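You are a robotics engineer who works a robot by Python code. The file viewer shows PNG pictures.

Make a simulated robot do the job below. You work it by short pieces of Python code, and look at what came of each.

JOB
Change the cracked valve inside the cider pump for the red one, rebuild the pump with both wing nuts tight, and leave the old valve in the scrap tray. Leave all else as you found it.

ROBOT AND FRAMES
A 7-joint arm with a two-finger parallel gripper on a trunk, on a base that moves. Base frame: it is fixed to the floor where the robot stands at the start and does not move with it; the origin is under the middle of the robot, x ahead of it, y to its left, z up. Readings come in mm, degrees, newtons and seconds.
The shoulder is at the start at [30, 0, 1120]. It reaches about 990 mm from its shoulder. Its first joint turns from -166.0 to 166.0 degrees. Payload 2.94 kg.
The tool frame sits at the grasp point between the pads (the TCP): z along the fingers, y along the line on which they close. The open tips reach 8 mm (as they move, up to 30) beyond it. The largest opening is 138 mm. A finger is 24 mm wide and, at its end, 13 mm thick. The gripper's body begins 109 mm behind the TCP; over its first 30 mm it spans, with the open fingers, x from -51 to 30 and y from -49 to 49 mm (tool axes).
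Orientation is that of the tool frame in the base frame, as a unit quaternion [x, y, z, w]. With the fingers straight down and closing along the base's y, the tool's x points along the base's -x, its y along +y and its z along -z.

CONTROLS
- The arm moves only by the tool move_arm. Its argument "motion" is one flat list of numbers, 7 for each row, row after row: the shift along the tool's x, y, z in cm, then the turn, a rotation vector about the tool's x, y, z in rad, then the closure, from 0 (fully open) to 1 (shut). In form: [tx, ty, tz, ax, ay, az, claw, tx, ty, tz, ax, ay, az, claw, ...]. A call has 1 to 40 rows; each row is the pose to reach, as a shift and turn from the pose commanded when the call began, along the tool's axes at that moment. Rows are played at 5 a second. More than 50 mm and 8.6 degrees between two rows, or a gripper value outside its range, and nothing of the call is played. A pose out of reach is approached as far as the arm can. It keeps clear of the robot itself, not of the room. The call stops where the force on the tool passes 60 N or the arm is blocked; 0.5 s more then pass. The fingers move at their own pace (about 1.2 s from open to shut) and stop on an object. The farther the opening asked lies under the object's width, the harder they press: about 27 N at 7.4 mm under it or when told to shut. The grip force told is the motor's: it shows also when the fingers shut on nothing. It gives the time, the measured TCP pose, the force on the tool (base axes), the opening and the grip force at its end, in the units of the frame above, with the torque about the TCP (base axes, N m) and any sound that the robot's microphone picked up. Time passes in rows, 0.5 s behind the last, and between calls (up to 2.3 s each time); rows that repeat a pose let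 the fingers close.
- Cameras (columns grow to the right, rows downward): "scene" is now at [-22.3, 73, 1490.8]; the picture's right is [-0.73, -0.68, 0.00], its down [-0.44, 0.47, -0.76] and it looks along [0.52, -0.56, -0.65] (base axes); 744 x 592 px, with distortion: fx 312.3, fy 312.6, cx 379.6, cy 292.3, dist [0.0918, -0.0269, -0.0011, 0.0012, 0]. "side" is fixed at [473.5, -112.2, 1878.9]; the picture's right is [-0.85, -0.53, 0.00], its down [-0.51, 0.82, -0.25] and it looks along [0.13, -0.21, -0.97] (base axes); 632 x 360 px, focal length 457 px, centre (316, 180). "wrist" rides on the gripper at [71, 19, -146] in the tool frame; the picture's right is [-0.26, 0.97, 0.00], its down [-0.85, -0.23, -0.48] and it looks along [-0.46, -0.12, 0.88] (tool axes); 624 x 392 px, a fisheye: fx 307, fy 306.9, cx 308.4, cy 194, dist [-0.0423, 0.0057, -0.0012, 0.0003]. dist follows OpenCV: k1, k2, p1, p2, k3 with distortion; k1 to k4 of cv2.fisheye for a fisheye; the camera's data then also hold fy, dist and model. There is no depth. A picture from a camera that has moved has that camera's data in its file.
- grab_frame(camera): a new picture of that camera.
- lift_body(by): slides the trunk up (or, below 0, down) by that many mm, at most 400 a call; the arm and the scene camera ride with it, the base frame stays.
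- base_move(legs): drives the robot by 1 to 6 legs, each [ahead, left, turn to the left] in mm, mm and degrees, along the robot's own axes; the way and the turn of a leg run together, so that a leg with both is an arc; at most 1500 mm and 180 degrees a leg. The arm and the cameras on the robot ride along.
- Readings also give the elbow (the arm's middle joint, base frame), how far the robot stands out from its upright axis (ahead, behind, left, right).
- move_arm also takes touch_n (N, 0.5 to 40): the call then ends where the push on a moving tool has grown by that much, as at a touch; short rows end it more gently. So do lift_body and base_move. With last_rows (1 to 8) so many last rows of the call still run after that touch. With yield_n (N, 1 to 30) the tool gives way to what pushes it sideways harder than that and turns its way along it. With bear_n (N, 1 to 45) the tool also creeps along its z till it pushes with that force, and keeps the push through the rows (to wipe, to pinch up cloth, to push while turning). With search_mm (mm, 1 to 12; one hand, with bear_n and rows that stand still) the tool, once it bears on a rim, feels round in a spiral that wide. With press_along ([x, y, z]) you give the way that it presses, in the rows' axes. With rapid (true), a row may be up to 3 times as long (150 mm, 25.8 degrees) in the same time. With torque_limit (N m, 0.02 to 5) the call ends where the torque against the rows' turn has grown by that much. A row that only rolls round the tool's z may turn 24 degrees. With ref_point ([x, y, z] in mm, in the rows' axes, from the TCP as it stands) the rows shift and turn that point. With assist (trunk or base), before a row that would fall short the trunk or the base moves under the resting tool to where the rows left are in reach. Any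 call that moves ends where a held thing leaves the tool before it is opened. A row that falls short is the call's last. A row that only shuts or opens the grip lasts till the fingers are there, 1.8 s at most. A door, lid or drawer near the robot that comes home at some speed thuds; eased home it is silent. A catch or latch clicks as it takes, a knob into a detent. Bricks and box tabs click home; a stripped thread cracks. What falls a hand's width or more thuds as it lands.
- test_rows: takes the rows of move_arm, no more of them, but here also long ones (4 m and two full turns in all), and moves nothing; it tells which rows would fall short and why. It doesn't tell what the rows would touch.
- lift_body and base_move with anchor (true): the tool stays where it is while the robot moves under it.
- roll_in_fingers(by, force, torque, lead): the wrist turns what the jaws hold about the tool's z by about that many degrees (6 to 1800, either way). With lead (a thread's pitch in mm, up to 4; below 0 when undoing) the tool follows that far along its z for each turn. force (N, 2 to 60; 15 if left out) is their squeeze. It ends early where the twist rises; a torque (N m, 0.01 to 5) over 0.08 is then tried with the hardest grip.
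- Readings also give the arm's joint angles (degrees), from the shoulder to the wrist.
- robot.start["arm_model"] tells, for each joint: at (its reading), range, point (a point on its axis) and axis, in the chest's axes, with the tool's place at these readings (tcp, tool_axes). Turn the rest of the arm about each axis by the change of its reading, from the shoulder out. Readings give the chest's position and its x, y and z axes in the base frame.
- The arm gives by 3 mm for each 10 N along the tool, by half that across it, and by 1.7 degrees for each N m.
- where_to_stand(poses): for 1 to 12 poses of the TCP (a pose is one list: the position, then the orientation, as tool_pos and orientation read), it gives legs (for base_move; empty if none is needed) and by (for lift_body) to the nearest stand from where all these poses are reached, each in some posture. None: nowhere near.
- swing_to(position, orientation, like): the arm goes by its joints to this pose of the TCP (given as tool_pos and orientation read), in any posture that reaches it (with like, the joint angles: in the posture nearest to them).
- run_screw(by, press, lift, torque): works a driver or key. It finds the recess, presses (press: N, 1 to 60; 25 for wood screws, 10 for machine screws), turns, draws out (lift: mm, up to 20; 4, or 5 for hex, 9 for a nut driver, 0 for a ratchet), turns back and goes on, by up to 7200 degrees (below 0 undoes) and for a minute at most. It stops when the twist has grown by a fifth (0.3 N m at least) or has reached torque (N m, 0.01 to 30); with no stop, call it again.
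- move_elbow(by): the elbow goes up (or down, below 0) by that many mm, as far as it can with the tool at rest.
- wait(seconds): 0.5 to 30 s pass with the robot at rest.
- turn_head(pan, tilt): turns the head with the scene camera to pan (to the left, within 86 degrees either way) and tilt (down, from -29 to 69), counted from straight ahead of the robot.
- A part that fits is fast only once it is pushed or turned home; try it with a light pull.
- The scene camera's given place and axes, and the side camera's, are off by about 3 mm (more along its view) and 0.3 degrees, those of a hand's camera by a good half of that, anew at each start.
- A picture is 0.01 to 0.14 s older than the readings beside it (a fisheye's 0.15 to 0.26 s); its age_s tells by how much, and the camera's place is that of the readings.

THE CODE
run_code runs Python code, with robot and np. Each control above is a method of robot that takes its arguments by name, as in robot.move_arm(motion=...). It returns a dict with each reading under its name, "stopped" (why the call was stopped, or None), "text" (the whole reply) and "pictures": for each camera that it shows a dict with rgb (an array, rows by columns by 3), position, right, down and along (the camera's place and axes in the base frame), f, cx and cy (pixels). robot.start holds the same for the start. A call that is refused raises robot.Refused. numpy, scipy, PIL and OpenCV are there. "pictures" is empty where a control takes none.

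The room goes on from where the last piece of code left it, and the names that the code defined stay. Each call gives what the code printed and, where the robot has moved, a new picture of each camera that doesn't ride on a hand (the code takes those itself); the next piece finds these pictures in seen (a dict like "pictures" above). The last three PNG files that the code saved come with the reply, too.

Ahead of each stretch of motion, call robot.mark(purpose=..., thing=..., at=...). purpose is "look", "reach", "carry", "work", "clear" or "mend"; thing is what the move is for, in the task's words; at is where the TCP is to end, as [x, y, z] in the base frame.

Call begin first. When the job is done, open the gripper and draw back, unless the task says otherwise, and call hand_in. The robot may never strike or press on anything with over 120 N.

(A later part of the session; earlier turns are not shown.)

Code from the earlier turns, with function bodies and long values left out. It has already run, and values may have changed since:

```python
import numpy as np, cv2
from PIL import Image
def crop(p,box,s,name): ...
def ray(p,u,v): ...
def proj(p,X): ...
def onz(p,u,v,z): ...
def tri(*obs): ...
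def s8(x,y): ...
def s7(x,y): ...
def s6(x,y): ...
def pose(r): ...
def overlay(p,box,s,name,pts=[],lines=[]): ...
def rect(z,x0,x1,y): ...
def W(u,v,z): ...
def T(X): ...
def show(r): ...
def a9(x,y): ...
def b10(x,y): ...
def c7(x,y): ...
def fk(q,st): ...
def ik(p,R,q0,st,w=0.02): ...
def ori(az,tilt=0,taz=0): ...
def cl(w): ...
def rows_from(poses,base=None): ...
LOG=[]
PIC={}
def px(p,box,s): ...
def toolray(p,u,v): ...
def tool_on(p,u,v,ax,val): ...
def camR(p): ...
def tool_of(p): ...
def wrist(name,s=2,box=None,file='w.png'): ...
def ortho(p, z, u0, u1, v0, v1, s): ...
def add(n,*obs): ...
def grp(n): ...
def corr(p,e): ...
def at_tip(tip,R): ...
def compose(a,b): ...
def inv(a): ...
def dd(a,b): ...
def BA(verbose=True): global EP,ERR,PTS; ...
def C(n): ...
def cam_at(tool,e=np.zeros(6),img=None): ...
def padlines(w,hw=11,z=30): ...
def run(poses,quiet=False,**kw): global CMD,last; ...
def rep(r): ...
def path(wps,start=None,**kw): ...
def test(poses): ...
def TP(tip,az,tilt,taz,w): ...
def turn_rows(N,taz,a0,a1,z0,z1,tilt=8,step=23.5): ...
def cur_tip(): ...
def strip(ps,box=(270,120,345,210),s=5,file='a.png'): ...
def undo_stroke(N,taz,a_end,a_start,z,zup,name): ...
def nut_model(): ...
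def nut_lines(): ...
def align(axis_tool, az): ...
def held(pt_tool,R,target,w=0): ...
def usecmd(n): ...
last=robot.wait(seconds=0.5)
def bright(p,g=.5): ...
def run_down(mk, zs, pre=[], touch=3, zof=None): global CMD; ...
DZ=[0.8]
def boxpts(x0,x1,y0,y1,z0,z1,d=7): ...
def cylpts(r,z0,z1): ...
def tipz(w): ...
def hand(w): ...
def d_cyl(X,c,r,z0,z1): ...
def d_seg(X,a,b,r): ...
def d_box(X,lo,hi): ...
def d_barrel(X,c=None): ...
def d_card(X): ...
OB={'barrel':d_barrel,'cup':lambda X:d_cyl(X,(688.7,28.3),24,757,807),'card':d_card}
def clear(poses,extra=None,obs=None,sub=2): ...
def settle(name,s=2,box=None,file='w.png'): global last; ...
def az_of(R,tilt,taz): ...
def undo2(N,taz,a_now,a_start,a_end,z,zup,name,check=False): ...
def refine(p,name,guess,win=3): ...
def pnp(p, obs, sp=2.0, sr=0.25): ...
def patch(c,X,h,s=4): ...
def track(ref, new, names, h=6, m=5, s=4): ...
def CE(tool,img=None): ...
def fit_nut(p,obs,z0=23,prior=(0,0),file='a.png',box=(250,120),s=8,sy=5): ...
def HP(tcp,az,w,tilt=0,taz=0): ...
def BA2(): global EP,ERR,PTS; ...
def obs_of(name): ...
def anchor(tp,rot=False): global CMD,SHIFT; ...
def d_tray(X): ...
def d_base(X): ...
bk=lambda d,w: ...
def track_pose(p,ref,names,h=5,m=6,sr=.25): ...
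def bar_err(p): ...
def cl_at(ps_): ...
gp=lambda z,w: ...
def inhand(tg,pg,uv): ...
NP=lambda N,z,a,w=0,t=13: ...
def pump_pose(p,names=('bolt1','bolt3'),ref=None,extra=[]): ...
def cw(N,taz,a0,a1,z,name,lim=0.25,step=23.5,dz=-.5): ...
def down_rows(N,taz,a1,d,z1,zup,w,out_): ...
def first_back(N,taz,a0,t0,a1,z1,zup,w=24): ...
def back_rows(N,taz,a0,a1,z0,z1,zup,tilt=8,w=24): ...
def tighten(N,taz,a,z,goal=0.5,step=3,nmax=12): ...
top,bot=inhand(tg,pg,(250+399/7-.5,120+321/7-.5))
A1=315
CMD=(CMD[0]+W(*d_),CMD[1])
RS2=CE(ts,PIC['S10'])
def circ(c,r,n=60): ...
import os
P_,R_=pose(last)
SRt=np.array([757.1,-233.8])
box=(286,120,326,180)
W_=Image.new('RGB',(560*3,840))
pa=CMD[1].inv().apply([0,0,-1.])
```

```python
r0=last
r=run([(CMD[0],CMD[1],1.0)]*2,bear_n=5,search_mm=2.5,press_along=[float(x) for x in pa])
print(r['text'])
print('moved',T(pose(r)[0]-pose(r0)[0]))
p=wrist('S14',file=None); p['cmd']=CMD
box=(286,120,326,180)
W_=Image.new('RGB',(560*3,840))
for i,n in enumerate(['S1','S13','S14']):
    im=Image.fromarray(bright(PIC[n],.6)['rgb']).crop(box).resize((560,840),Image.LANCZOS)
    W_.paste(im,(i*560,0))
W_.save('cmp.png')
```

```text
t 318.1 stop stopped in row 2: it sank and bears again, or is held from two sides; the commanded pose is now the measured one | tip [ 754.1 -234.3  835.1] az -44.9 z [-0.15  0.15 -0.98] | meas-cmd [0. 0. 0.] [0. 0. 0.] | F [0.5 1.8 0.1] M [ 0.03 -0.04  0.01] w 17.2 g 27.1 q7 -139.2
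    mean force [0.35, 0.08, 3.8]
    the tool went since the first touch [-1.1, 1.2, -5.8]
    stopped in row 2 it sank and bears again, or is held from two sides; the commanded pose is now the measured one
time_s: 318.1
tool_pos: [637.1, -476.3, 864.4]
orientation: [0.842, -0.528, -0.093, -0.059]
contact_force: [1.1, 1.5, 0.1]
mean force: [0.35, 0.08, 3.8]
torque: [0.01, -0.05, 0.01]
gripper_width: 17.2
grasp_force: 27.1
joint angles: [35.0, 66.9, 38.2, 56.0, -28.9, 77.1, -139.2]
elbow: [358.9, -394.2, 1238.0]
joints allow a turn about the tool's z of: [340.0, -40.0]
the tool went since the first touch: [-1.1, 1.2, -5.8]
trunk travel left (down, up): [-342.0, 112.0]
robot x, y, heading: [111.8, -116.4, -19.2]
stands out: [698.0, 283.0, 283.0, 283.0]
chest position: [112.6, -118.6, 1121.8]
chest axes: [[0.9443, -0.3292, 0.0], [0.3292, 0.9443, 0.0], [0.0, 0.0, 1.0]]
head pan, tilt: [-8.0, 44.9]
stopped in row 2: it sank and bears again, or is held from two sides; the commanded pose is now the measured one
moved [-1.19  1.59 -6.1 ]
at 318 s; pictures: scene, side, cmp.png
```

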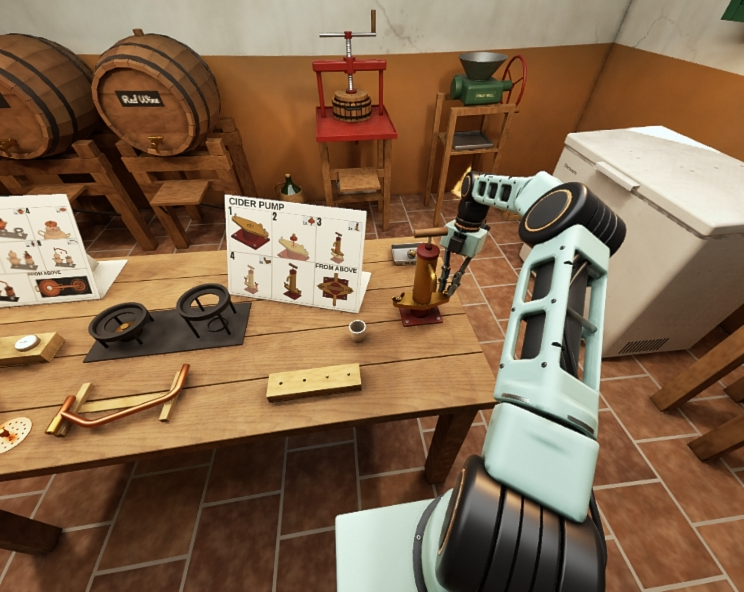

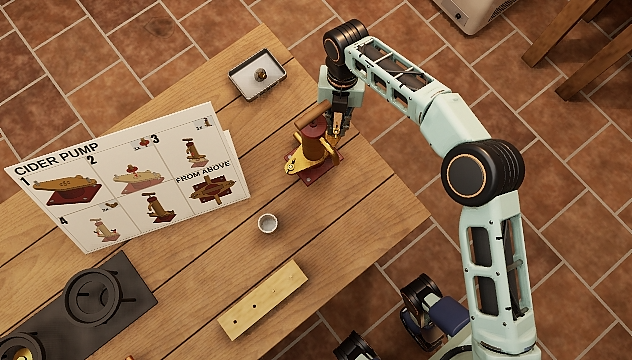

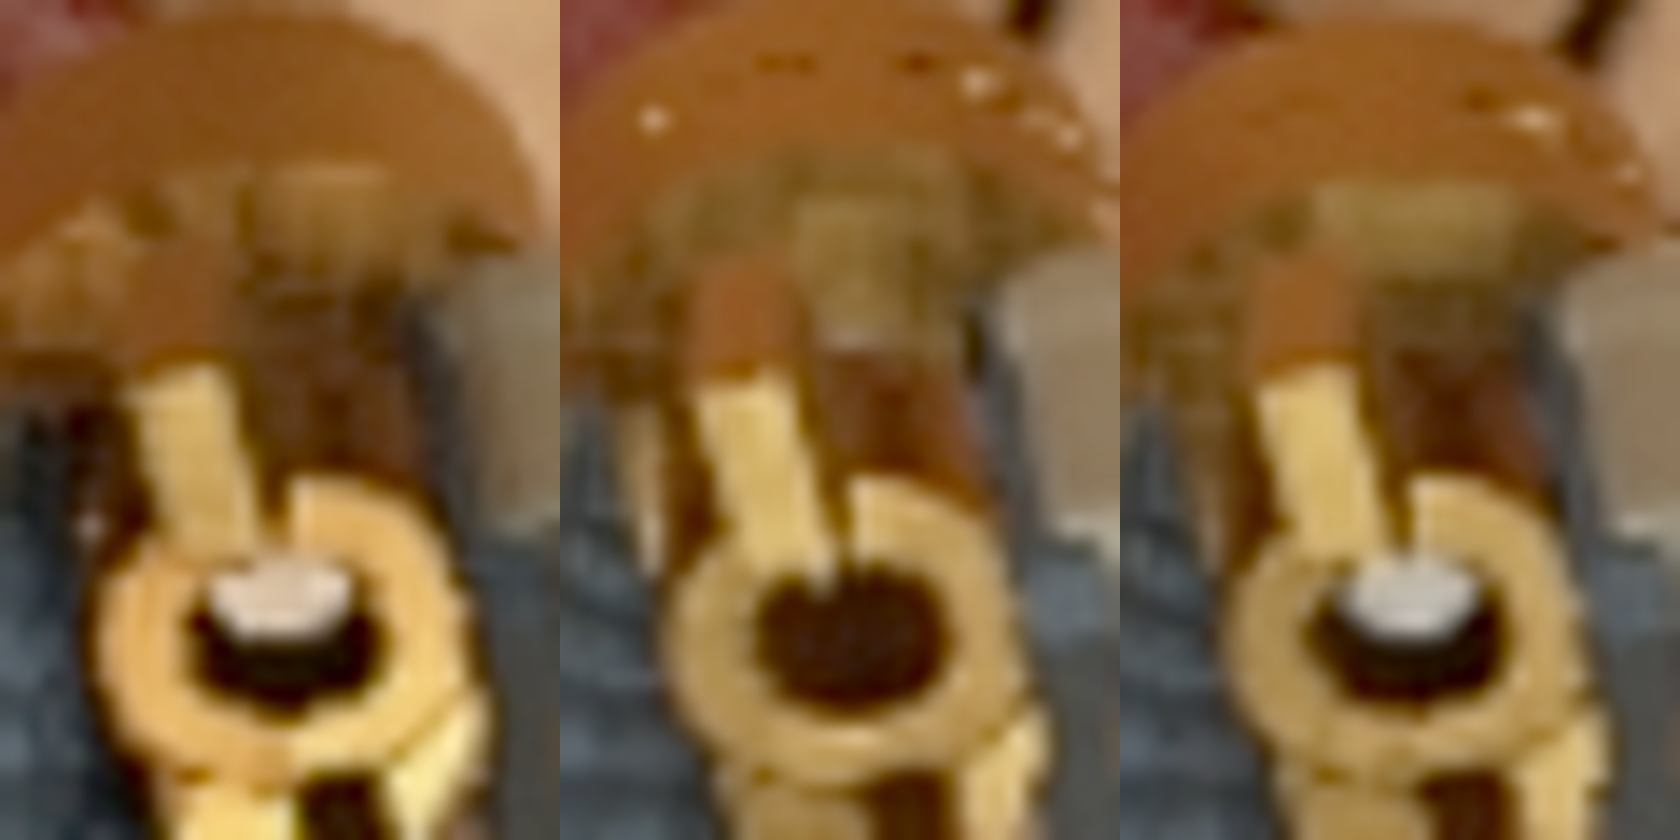

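```python
import linecache
ks=[k for k in linecache.cache if k.startswith('code')]
ks=sorted(ks,key=lambda k:int(k[4:]))
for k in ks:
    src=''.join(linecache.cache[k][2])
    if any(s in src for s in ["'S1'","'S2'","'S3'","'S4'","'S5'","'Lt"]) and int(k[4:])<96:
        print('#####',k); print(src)
print(T(CMD[0]+CMD[1].apply(bot)))
```

```text
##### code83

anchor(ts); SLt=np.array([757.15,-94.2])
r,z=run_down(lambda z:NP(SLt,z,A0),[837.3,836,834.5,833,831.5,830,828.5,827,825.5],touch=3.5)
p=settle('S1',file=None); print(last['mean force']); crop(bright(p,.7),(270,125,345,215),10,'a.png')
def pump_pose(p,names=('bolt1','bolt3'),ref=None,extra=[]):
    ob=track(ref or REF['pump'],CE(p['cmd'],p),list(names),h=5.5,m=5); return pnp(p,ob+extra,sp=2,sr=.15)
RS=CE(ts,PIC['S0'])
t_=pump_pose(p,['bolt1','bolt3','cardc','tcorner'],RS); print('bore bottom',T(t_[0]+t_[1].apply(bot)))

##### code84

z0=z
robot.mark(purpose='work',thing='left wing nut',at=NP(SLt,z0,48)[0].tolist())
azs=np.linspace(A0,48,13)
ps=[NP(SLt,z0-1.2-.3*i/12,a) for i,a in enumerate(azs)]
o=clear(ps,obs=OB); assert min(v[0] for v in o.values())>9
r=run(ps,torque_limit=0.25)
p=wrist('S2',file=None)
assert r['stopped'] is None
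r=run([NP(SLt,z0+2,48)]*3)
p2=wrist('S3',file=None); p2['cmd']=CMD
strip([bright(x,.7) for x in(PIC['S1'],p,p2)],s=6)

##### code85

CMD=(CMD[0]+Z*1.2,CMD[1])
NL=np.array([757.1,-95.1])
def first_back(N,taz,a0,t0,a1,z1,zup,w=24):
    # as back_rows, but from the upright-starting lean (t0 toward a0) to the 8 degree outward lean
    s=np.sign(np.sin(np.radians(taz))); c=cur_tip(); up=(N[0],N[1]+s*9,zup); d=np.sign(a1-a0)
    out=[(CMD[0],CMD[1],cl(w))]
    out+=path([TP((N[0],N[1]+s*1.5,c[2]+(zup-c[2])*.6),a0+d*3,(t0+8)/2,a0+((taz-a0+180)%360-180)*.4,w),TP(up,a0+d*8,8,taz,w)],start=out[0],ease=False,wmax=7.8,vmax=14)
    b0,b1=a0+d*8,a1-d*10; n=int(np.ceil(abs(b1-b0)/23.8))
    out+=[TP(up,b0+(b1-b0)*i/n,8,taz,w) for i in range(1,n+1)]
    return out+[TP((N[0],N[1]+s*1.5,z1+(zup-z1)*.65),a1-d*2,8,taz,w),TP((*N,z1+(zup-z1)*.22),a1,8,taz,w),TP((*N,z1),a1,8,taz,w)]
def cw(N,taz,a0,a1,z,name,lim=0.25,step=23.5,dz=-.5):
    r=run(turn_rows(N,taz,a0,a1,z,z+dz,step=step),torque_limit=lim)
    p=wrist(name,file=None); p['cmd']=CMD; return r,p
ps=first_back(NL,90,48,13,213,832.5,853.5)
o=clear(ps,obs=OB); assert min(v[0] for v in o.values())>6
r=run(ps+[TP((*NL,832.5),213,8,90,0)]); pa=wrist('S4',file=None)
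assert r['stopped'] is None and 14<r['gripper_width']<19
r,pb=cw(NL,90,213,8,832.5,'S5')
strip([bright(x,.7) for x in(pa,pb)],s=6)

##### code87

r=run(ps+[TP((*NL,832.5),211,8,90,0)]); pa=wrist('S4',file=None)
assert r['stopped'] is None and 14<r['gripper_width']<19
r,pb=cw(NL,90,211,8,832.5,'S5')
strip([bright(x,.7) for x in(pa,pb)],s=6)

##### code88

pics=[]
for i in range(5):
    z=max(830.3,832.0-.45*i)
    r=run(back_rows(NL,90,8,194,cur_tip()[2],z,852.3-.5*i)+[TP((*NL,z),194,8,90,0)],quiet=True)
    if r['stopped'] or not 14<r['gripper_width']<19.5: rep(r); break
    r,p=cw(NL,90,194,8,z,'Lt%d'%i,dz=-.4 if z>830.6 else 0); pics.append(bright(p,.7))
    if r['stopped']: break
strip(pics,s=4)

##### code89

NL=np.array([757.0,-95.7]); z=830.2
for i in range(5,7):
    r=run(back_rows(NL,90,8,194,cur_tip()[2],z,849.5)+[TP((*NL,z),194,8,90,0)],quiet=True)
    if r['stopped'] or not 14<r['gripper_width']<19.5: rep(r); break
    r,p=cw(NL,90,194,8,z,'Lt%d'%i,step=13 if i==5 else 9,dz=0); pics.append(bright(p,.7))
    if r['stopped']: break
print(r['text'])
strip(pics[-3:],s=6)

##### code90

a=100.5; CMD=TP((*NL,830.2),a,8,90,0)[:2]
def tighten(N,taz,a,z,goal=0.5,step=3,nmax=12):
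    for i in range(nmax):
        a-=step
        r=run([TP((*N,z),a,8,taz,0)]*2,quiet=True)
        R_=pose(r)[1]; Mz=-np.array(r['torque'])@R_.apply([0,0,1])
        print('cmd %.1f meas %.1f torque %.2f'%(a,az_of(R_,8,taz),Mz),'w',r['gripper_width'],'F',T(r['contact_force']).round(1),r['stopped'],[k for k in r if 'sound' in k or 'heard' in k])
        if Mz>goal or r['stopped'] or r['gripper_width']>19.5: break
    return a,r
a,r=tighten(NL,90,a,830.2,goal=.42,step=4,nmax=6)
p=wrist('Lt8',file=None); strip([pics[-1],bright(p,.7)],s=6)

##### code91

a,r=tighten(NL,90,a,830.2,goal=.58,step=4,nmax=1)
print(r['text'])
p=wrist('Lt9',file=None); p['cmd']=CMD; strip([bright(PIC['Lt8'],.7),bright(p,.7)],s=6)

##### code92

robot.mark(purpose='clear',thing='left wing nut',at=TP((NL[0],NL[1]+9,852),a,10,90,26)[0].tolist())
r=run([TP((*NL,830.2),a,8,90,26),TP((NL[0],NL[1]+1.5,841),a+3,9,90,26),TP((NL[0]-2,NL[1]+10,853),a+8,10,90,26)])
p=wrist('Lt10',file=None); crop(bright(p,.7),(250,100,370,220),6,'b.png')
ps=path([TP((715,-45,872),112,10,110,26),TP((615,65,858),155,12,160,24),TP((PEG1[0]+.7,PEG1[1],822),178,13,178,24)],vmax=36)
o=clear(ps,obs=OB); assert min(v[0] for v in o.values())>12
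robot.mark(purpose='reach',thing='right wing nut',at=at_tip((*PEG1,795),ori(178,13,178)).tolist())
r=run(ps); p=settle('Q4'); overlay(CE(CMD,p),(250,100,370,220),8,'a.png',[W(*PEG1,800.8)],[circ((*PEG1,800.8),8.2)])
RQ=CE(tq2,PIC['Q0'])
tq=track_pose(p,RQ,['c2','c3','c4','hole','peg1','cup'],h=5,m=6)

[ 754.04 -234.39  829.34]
at 318 s; pictures: none, as the robot has not moved
```

```python
b=T(CMD[0]+CMD[1].apply(bot)); SRt=b[:2].copy(); z0=b[2]
t_=pump_pose(PIC['S14'],['bolt4','bolt2','cardc'],RS2); print('map bore bottom',T(t_[0]+t_[1].apply(bot)))
robot.mark(purpose='work',thing='right wing nut',at=NP(SRt,z0,215)[0].tolist())
azs=np.linspace(A1,215,14)[1:]
ps=[NP(SRt,z0-1.0-.3*i/12,a) for i,a in enumerate(azs)]
o=clear(ps,obs=OB); assert min(v[0] for v in o.values())>7
r=run(ps,torque_limit=0.25)
p=wrist('S15',file=None)
assert r['stopped'] is None
r=run([NP(SRt,z0+2,215)]*3)
p2=wrist('S16',file=None); p2['cmd']=CMD
strip([bright(x,.7) for x in(PIC['S14'],p,p2)],s=6)
```

```text
pnp shift [0.93 1.48 0.24] rot [-0.01 -0.01 -0.23] res px [0.2 0.1 0.2]
map bore bottom [ 754.99 -232.9   829.59]
clearance {'barrel': (16.3, 13, [-51.0, 18.0, -166.0]), 'cup': (223.6, 13, [-14.0, 29.0, 5.0]), 'card': (214.4, 1, [-30.0, -44.0, -109.0])}
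t 321.0 stop None | tip [ 755.1 -233.8  835.5] az -145.2 z [ 0.19  0.13 -0.97] | meas-cmd [0.9 0.6 1.6] [ 0.2 -0.2 -0.2] | F [-0.4  2.7  3.5] M [ 0.03 -0.01  0.06] w 17.2 g 26.6 q7 -52.3
t 321.6 stop None | tip [ 755.2 -233.8  835.5] az -145.2 z [ 0.19  0.13 -0.97] | meas-cmd [ 1.   0.6 -1.7] [ 0.1 -0.1 -0.2] | F [ 1.1  0.6 -4.7] M [-0.01 -0.03 -0.04] w 17.2 g 27.1 q7 -52.3
    mean force [0.84, 0.74, -3.78]
at 322 s; pictures: scene, side, a.png
```

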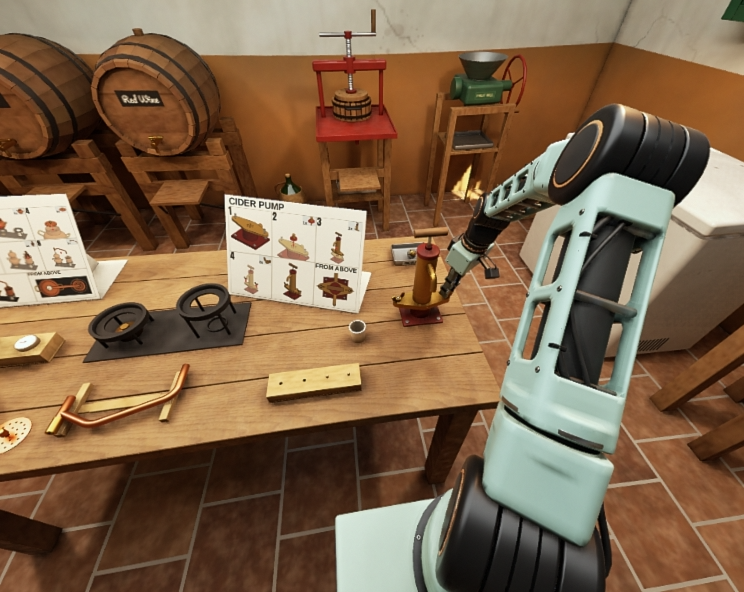

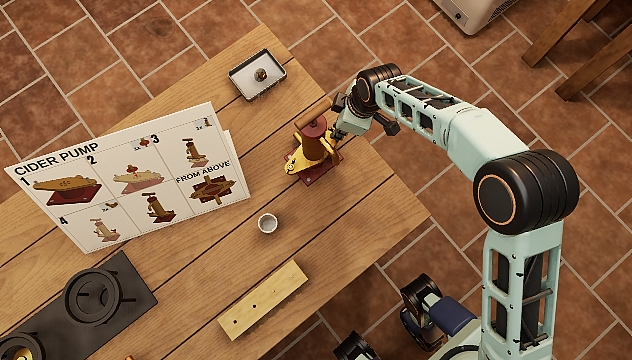

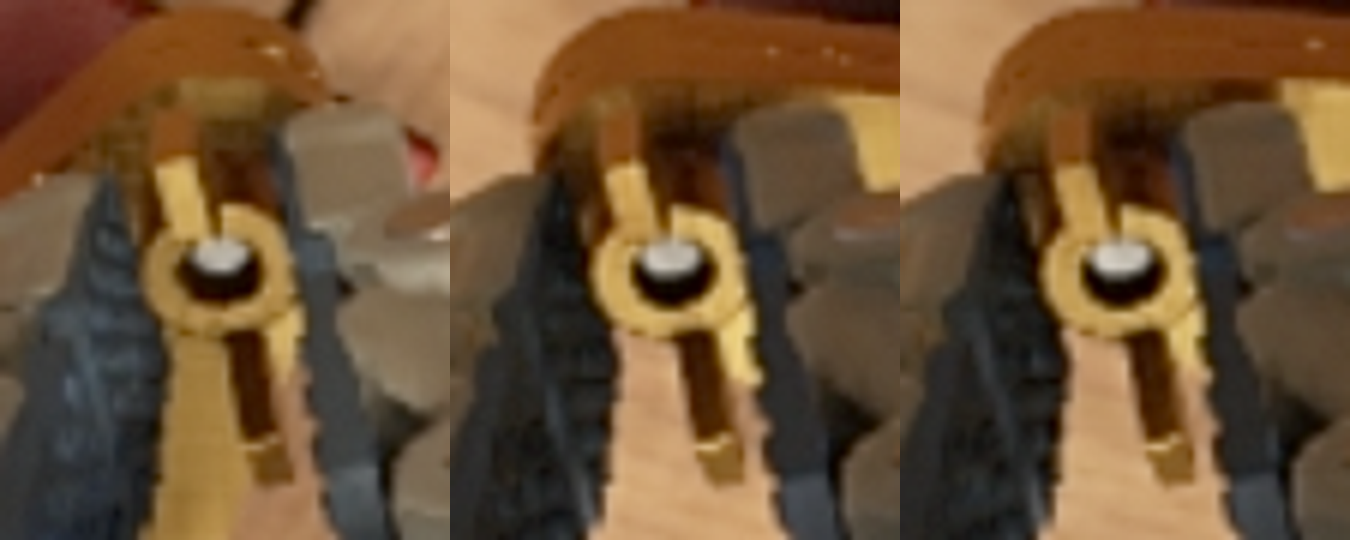

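```python
NR=np.array([754.4,-233.5])
c0=cur_tip(); print(c0)
ps=[]
n=7
for i in range(1,n+1):
    f=i/n
    lean=(1-f)*13*np.array([np.cos(np.radians(215)),np.sin(np.radians(215))])+f*8*np.array([0,-1.])
    tip=(*(c0[:2]*(1-f)+NR*f),835.3-.3*f)
    ps.append(TP(tip,215-55*f,np.linalg.norm(lean),np.degrees(np.arctan2(lean[1],lean[0])),0))
steps=[np.degrees((a[1].inv()*b[1]).magnitude()) for a,b in zip([CMD]+ps,ps)]; print(np.round(steps,1))
bk=back_rows(NR,-90,160,346,835.0,832.5,853.5)+[TP((*NR,832.5),346,8,-90,0)]
tr=turn_rows(NR,-90,346,160,832.5,832.0)
o=clear(ps+bk+tr,obs=OB)
print(test(ps+bk+tr))
```

```text
[ 754.09 -234.48  837.13]
[8.1 8.1 8.1 8.1 8.1 8.1 8.1]
clearance {'barrel': (8.4, 24, [-51.0, -18.0, -118.0]), 'cup': (219.3, 20, [-14.0, -35.0, 5.0]), 'card': (217.2, 20, [14.0, -35.0, 5.0])}
every row is in reach
None
at 322 s; pictures: scene, side
```

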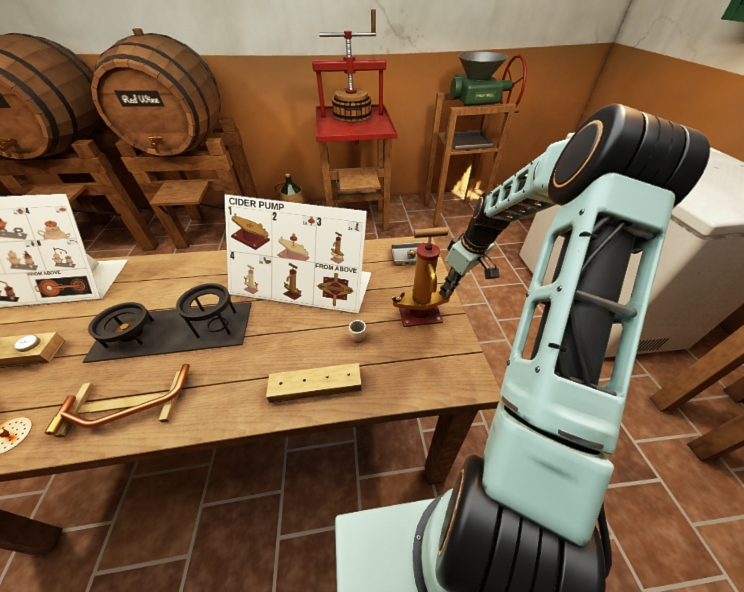

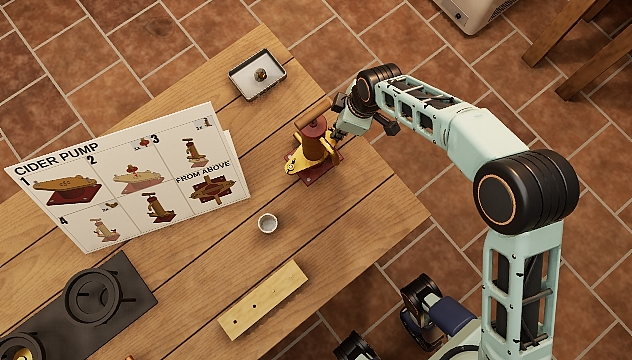

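```python
r=run(ps,torque_limit=0.35); pa=wrist('R0',file=None)
assert r['stopped'] is None and 14<r['gripper_width']<19.5
r=run(bk); pb=wrist('R1',file=None)
assert r['stopped'] is None and 14<r['gripper_width']<19.5
r,pc=cw(NR,-90,346,160,832.5,'R2')
strip([bright(x,.7) for x in(pa,pb,pc)],s=6)
```

```text
t 323.4 stop None | tip [ 754.4 -233.6  836.2] az 160.3 z [-0.01  0.14 -0.99] | meas-cmd [ 0.2 -0.1  1.2] [0.  0.3 0.1] | F [-2.   1.3  4.7] M [-0.01  0.04  0.06] w 17.2 g 27.2 q7 -2.0
t 327.5 stop None | tip [ 753.7 -233.4  831.6] az -13.9 z [-0.    0.14 -0.99] | meas-cmd [-0.6  0.1 -0.9] [ 0.   0.1 -0. ] | F [ 0.5 -0.5  0.5] M [-0.06  0.02  0.01] w 17.6 g 27.0 q7 -166.2
t 329.6 stop None | tip [ 754.  -235.2  830.7] az 160.0 z [-0.    0.13 -0.99] | meas-cmd [-0.4 -1.5 -1.3] [-0.3  0.1 -0.2] | F [ 1.9 -2.1  0.2] M [-0.13 -0.05  0.06] w 17.6 g 26.4 q7 -3.2
at 330 s; pictures: scene, side, a.png
```

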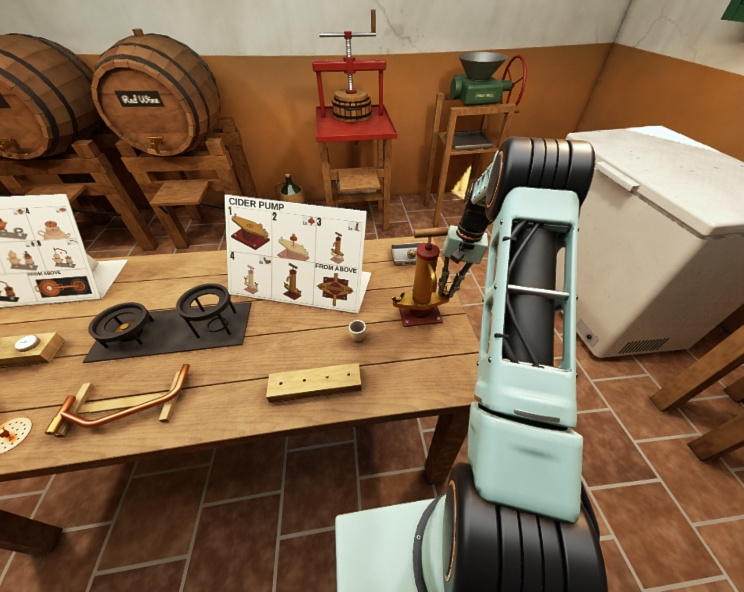

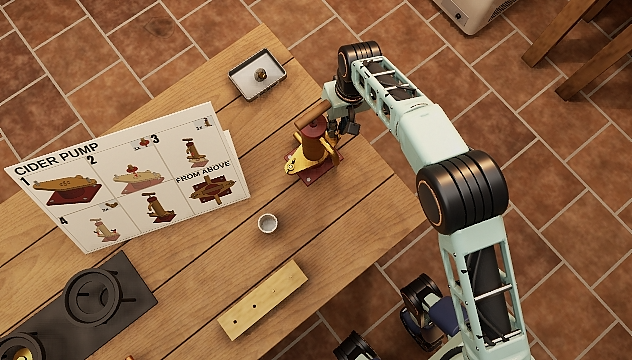

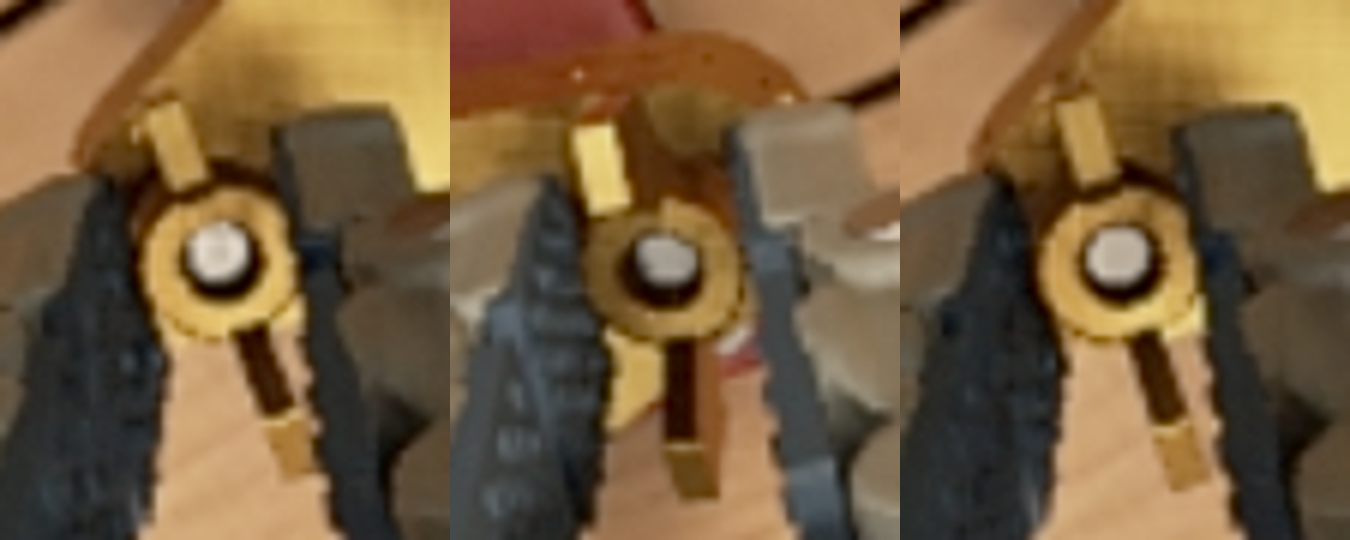

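```python
NR=np.array([754.5,-233.8]); pics=[]
for i in range(5):
    z=max(830.9,832.4-.4*i)
    r=run(back_rows(NR,-90,160,346,cur_tip()[2],z,853.0-.5*i)+[TP((*NR,z),346,8,-90,0)],quiet=True)
    if r['stopped'] or not 14<r['gripper_width']<19.5: rep(r); break
    r,p=cw(NR,-90,346,160,z,'Rt%d'%i,dz=-.4 if z>831.2 else 0,step=23.5 if i<4 else 15.6); pics.append(bright(p,.7))
    if r['stopped']: break
strip(pics,s=4)
```

```text
t 335.4 stop None | tip [ 754.1 -232.6  832.3] az 159.9 z [-0.    0.14 -0.99] | meas-cmd [-0.4  1.3  0.3] [-0.2  0.1 -0.3] | F [-2.8 -0.  -0.3] M [-0.09  0.15  0.07] w 17.0 g 26.9 q7 -3.2
t 341.5 stop None | tip [ 752.4 -234.6  830.8] az 159.8 z [-0.01  0.14 -0.99] | meas-cmd [-1.8 -0.8 -0.8] [-0.1  0.6 -0.4] | F [-5.7  1.9  0. ] M [-0.07  0.16  0.03] w 16.5 g 27.2 q7 -4.0
t 348.0 stop None | tip [ 753.2 -234.   830.9] az 160.0 z [-0.    0.14 -0.99] | meas-cmd [-1.3 -0.2 -0.3] [-0.1  0.1 -0.2] | F [-2.3  1.4  0.2] M [-0.08  0.01  0.03] w 16.4 g 26.5 q7 -5.2
t 354.3 stop None | tip [ 754.8 -233.9  831.4] az 159.8 z [ 0.    0.14 -0.99] | meas-cmd [ 0.2 -0.1  0.2] [-0.1 -0.1 -0.3] | F [-0.7  1.2  0.6] M [-0.22  0.14 -0.01] w 16.4 g 26.5 q7 -5.5
t 361.6 stop None | tip [ 753.7 -234.2  830.4] az 160.1 z [-0.    0.14 -0.99] | meas-cmd [-0.8 -0.4 -0.5] [ 0.   0.1 -0.1] | F [-2.7 -1.7  0.3] M [-0.09  0.04  0.02] w 16.5 g 26.8 q7 -6.2
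at 362 s; pictures: scene, side, a.png
```

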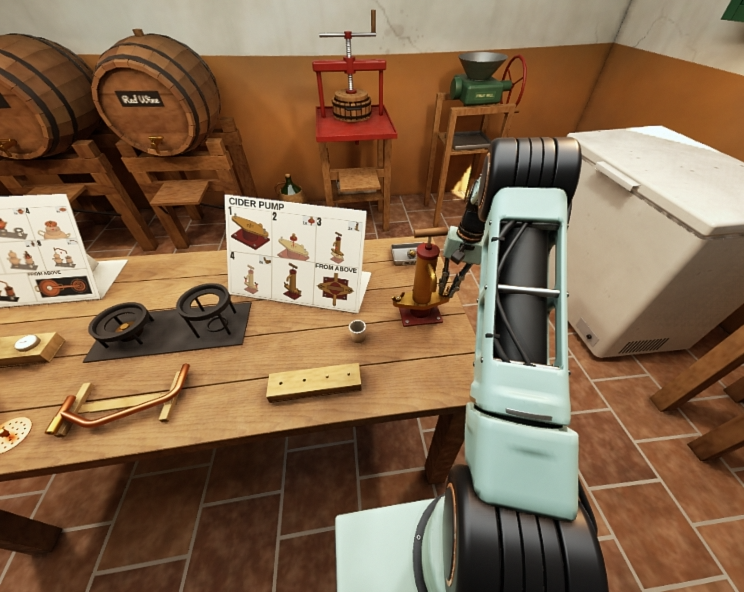

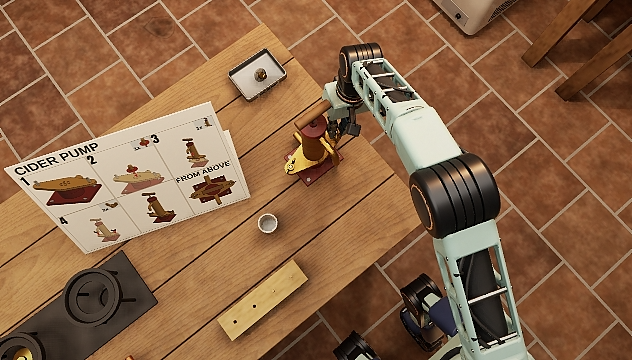

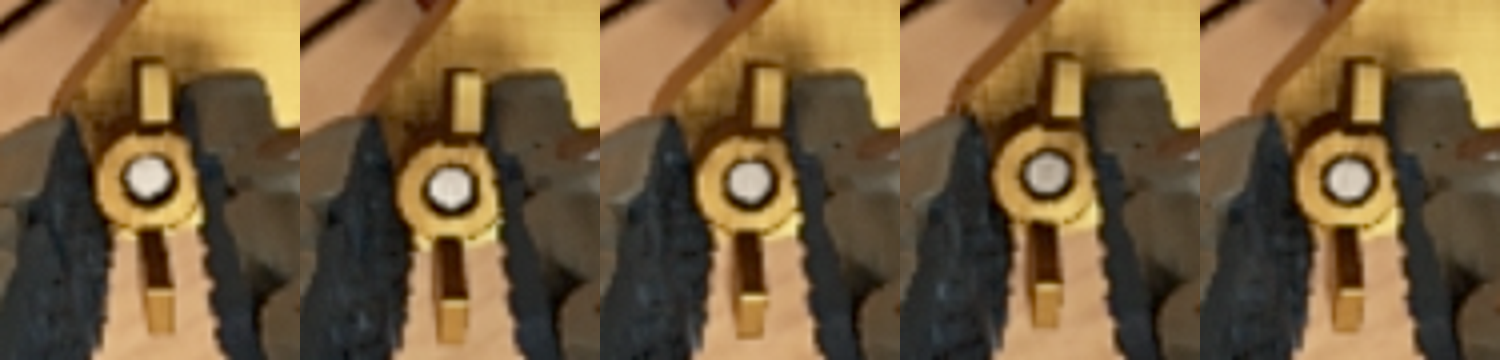

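```python
NR=np.array([754.1,-233.8]); z=830.8
for i in range(5,7):
    r=run(back_rows(NR,-90,160,346,cur_tip()[2],z,850.2)+[TP((*NR,z),346,8,-90,0)],quiet=True)
    if r['stopped'] or not 14<r['gripper_width']<19.5: rep(r); break
    r,p=cw(NR,-90,346,160,z,'Rt%d'%i,step=11 if i==5 else 9,dz=0); pics.append(bright(p,.7))
    if r['stopped']: break
print(r['text']); print(az_of(pose(r)[1],8,-90))
strip(pics[-3:],s=6)
```

```text
t 369.8 stop None | tip [ 754.1 -235.   830.5] az 160.1 z [-0.01  0.14 -0.99] | meas-cmd [ 0.2 -1.4 -0.3] [ 0.3  0.3 -0.1] | F [-3.  -1.9  0.4] M [-0.1   0.04  0.06] w 16.5 g 26.9 q7 -4.6
t 375.1 stop stopped in row 4: the torque grew by the amount asked; the commanded pose is now the measured one | tip [ 754.5 -235.2  831. ] az -40.6 z [-0.01  0.14 -0.99] | meas-cmd [0. 0. 0.] [0. 0. 0.] | F [-0.7 -1.1 -0.2] M [-0.09  0.07  0.03] w 16.5 g 27.3 q7 -144.1
    stopped in row 4 the torque grew by the amount asked; the commanded pose is now the measured one
time_s: 375.1
tool_pos: [633.2, -475.2, 860.7]
orientation: [0.863, -0.5, -0.016, -0.066]
contact_force: [-1.0, -0.8, -0.2]
torque: [-0.06, 0.1, 0.03]
gripper_width: 16.5
grasp_force: 27.3
joint angles: [37.4, 57.9, 32.6, 72.2, -23.3, 59.5, -144.1]
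elbow: [332.4, -384.3, 1288.7]
joints allow a turn about the tool's z of: [360.0, -40.0]
trunk travel left (down, up): [-340.0, 114.0]
robot x, y, heading: [111.8, -116.3, -19.2]
stands out: [671.0, 283.0, 283.0, 283.0]
chest position: [113.0, -118.4, 1120.4]
chest axes: [[0.9443, -0.3291, 0.0], [0.3291, 0.9443, 0.0001], [0.0, -0.0001, 1.0]]
head pan, tilt: [-8.0, 44.9]
stopped in row 4: the torque grew by the amount asked; the commanded pose is now the measured one
319.0987583134651
at 375 s; pictures: scene, side, a.png
```

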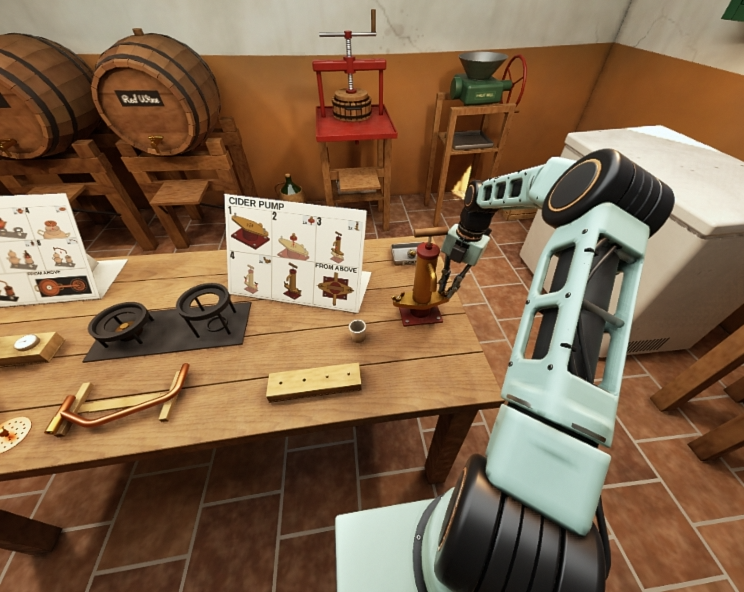

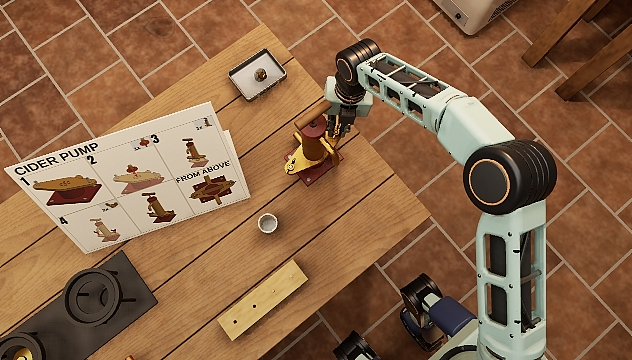

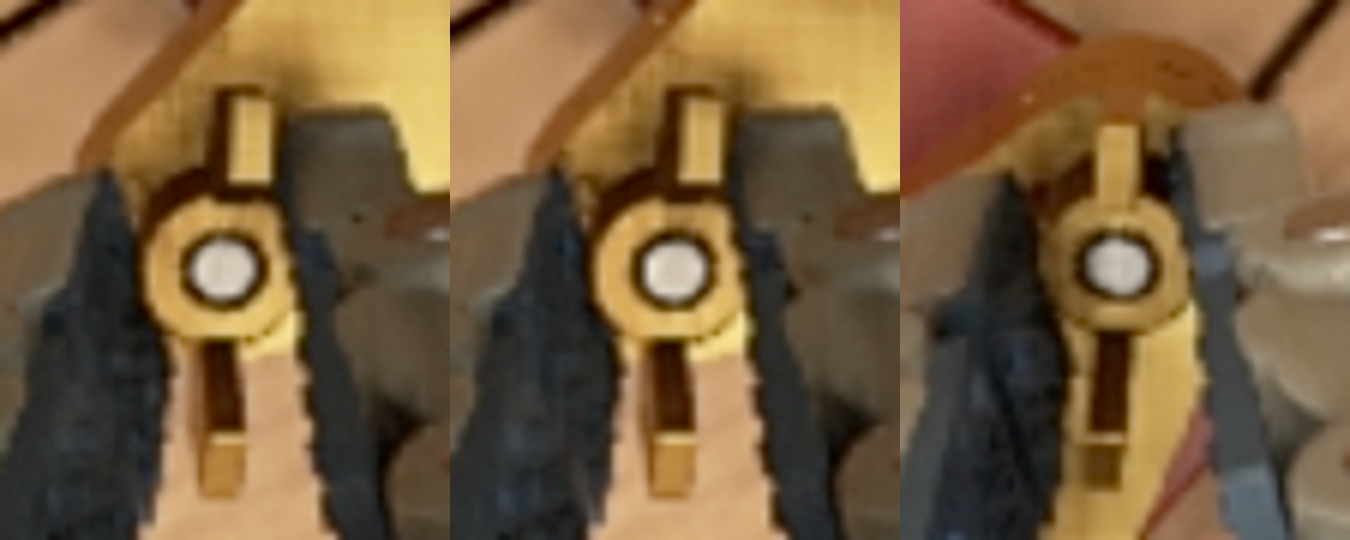

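```python
a=319.1; CMD=TP((*NR,830.8),a,8,-90,0)[:2]
a,r=tighten(NR,-90,a,830.8,goal=.52,step=4,nmax=7)
p=wrist('Rt8',file=None); strip([pics[-1],bright(p,.7),bright(PIC['Lt9'],.7)],s=6)
```

```text
cmd 315.1 meas 315.4 torque 0.24 w 16.7 F [-1.5 -2.  -0.2] None []
cmd 311.1 meas 311.6 torque 0.22 w 16.7 F [ 1.1 -1.  -0.6] None []
cmd 307.1 meas 307.5 torque 0.16 w 17.2 F [ 1.  -0.2 -0.1] None []
cmd 303.1 meas 303.6 torque 0.13 w 17.2 F [-2.8  0.3  2.7] None []
cmd 299.1 meas 299.2 torque 0.11 w 17.2 F [-1.1 -0.6  1.5] None []
cmd 295.1 meas 295.0 torque 0.09 w 17.2 F [1.3 0.1 0.2] None []
cmd 291.1 meas 291.1 torque 0.07 w 17.0 F [-0.1 -0.  -0.3] None []
at 379 s; pictures: scene, side, a.png
```

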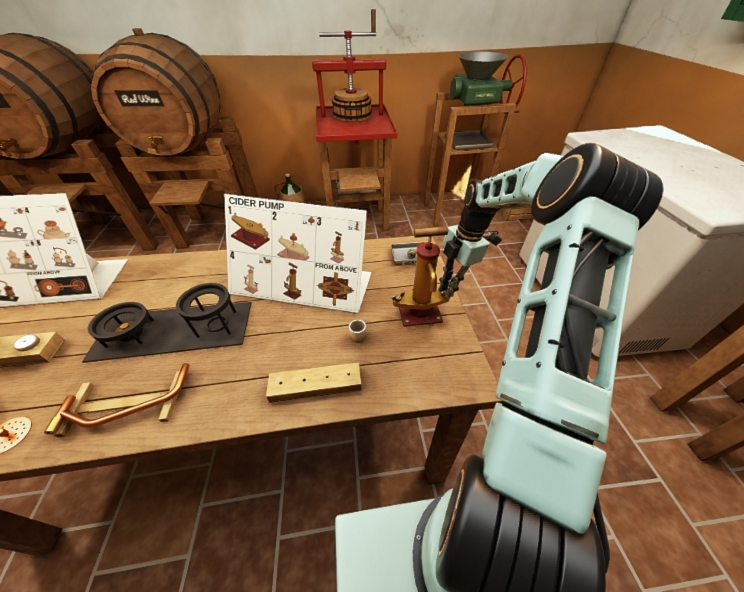

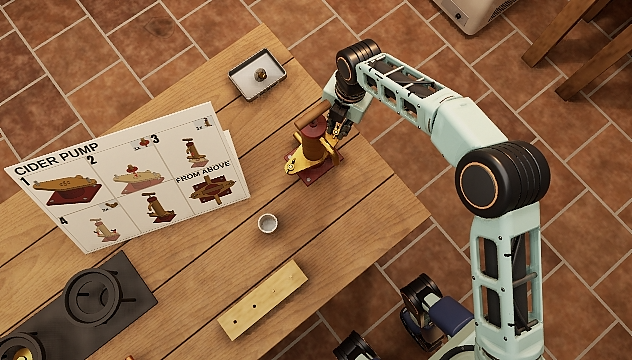

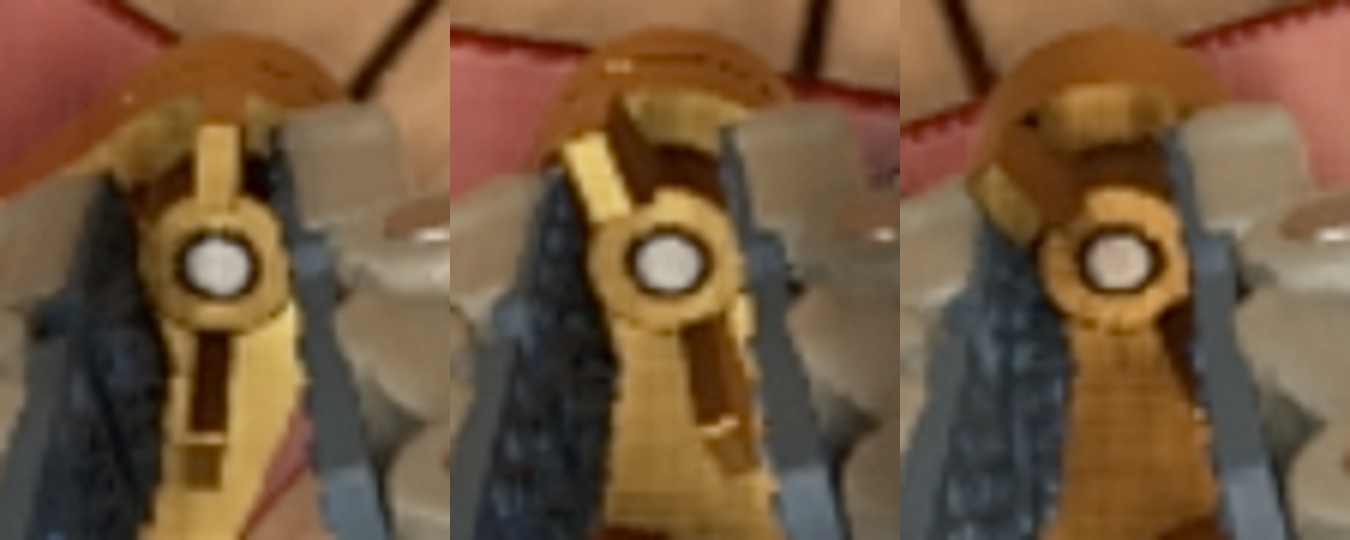

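```python
a-=8
r=run([TP((*NR,830.8),a,8,-90,0)],quiet=True,torque_limit=0.35); rep(r)
if r['stopped'] is None:
    a,r=tighten(NR,-90,a,830.8,goal=.53,step=4,nmax=7)
p=wrist('Rt9',file=None); p['cmd']=CMD; strip([bright(PIC['Rt8'],.7),bright(p,.7),bright(PIC['Lt9'],.7)],s=6)
```

```text
t 379.4 stop None | tip [ 754.  -233.3  830.5] az -76.8 z [-0.    0.14 -0.99] | meas-cmd [-0.   0.5 -0.3] [ 0.1  0.2 -0. ] | F [-0.9 -0.4  0.7] M [ 0.04  0.04 -0.04] w 16.2 g 26.8 q7 -112.7
cmd 279.1 meas 279.1 torque 0.09 w 16.2 F [1.5 2.1 1.1] None []
cmd 275.1 meas 275.5 torque 0.32 w 16.2 F [ 0.2 -0.6  0.4] None []
cmd 271.1 meas 271.7 torque 0.40 w 16.2 F [1.2 0.7 0.1] None []
cmd 267.1 meas 268.1 torque 0.43 w 16.3 F [-1.1  0.  -0.1] None []
cmd 263.1 meas 263.8 torque 0.57 w 16.3 F [-0.8 -0.2  1. ] None []
at 382 s; pictures: scene, side, a.png
```

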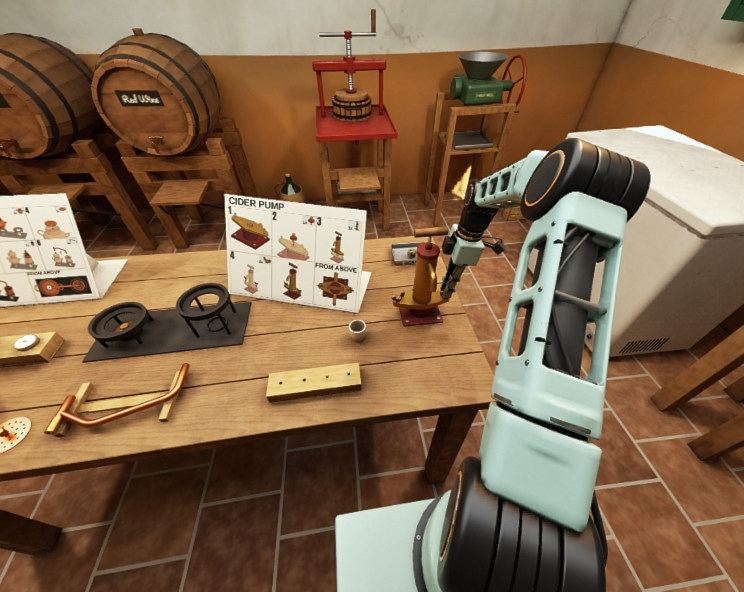

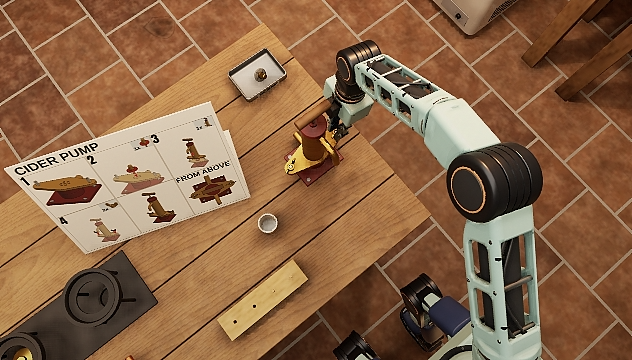

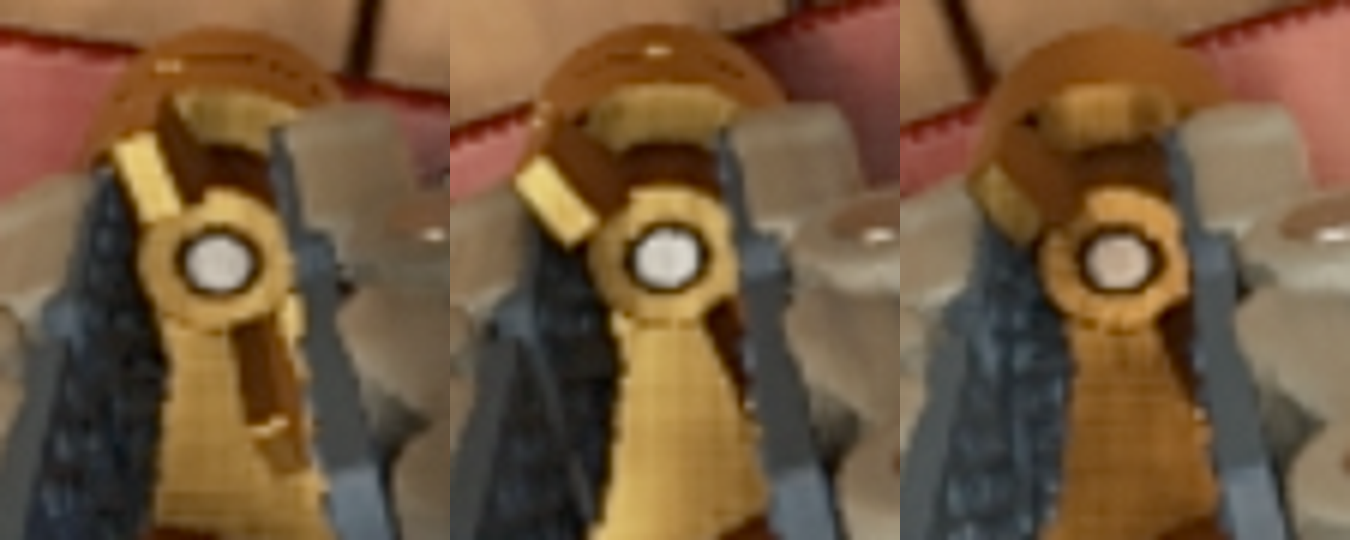

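```python
ks=sorted([k for k in linecache.cache if k.startswith('code')],key=lambda k:int(k[4:]))
def topview(p,c,z,h=26,s=10):
    g=np.arange(-h,h,1/s); U,V=np.meshgrid(g,g,indexing='ij')
    X=np.array([W(0,0,z)])+np.outer((c[0]-U).ravel(),W(1,0,0)-W(0,0,0))+np.outer((c[1]-V).ravel(),W(0,1,0)-W(0,0,0))
    q=proj(p,X).reshape(len(g),len(g),2).astype(np.float32)
    return cv2.remap(bright(p,.7)['rgb'],q[...,0],q[...,1],cv2.INTER_CUBIC)
ims=[]
for n,az in [('Rt6',319.1),('Rt8',291.1),('Rt9',263.8)]:
    c=CE(TP((*NR,830.8),az,8,-90,0)[:2],PIC[n]); ims.append(topview(c,(754.1,-234.3),841))
Image.fromarray(np.hstack(ims)).save('a.png')
```

```text
at 382 s; pictures: a.png
```

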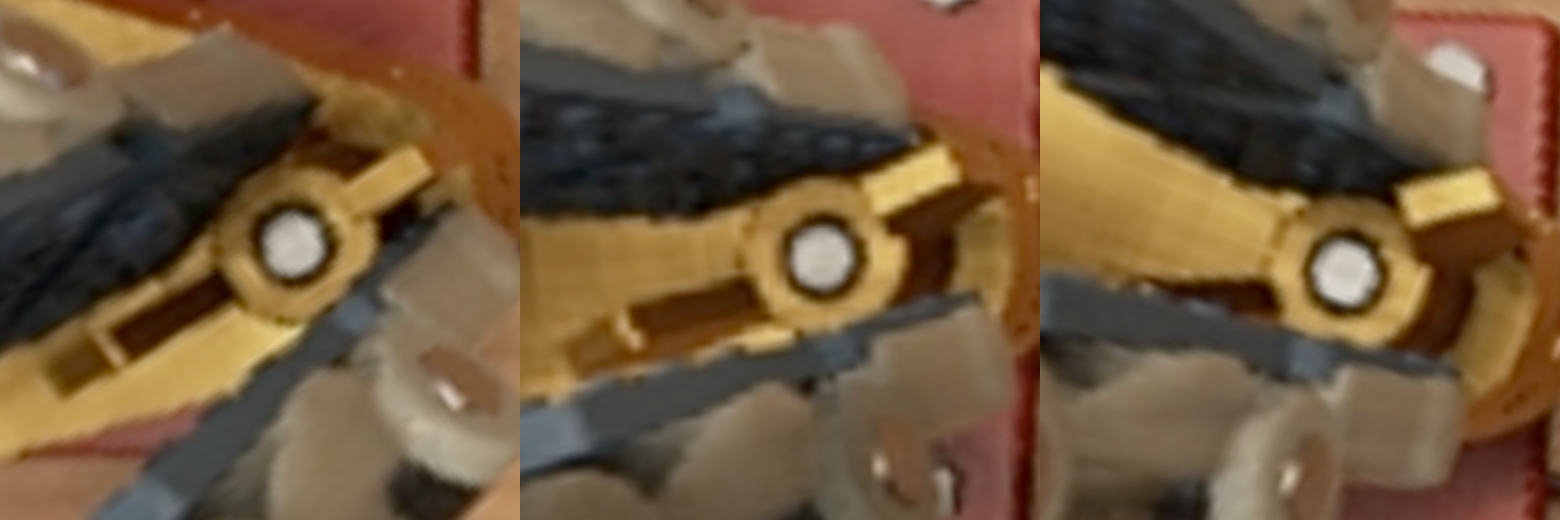

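```python
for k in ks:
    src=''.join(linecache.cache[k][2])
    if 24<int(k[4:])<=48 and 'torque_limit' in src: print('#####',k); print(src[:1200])
for i,L in enumerate(LOG[:60]):
    R_=pose(L)[1]; Mz=-np.array(L['torque'])@R_.apply([0,0,1])
    if abs(Mz)>.09 or (L['stopped'] and 'torque' in L['stopped']): print(i,L['time_s'],round(Mz,2),L['gripper_width'],L['stopped'])
```

```text
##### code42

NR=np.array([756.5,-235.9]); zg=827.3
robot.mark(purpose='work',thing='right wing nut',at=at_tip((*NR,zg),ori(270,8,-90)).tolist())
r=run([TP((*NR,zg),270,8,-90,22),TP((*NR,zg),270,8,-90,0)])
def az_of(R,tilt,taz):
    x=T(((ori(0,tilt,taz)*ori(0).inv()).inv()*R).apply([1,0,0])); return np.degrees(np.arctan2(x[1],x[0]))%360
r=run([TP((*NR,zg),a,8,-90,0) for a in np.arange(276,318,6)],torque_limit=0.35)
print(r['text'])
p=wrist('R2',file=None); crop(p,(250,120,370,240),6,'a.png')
at 382 s; pictures: none, as the robot has not moved
```

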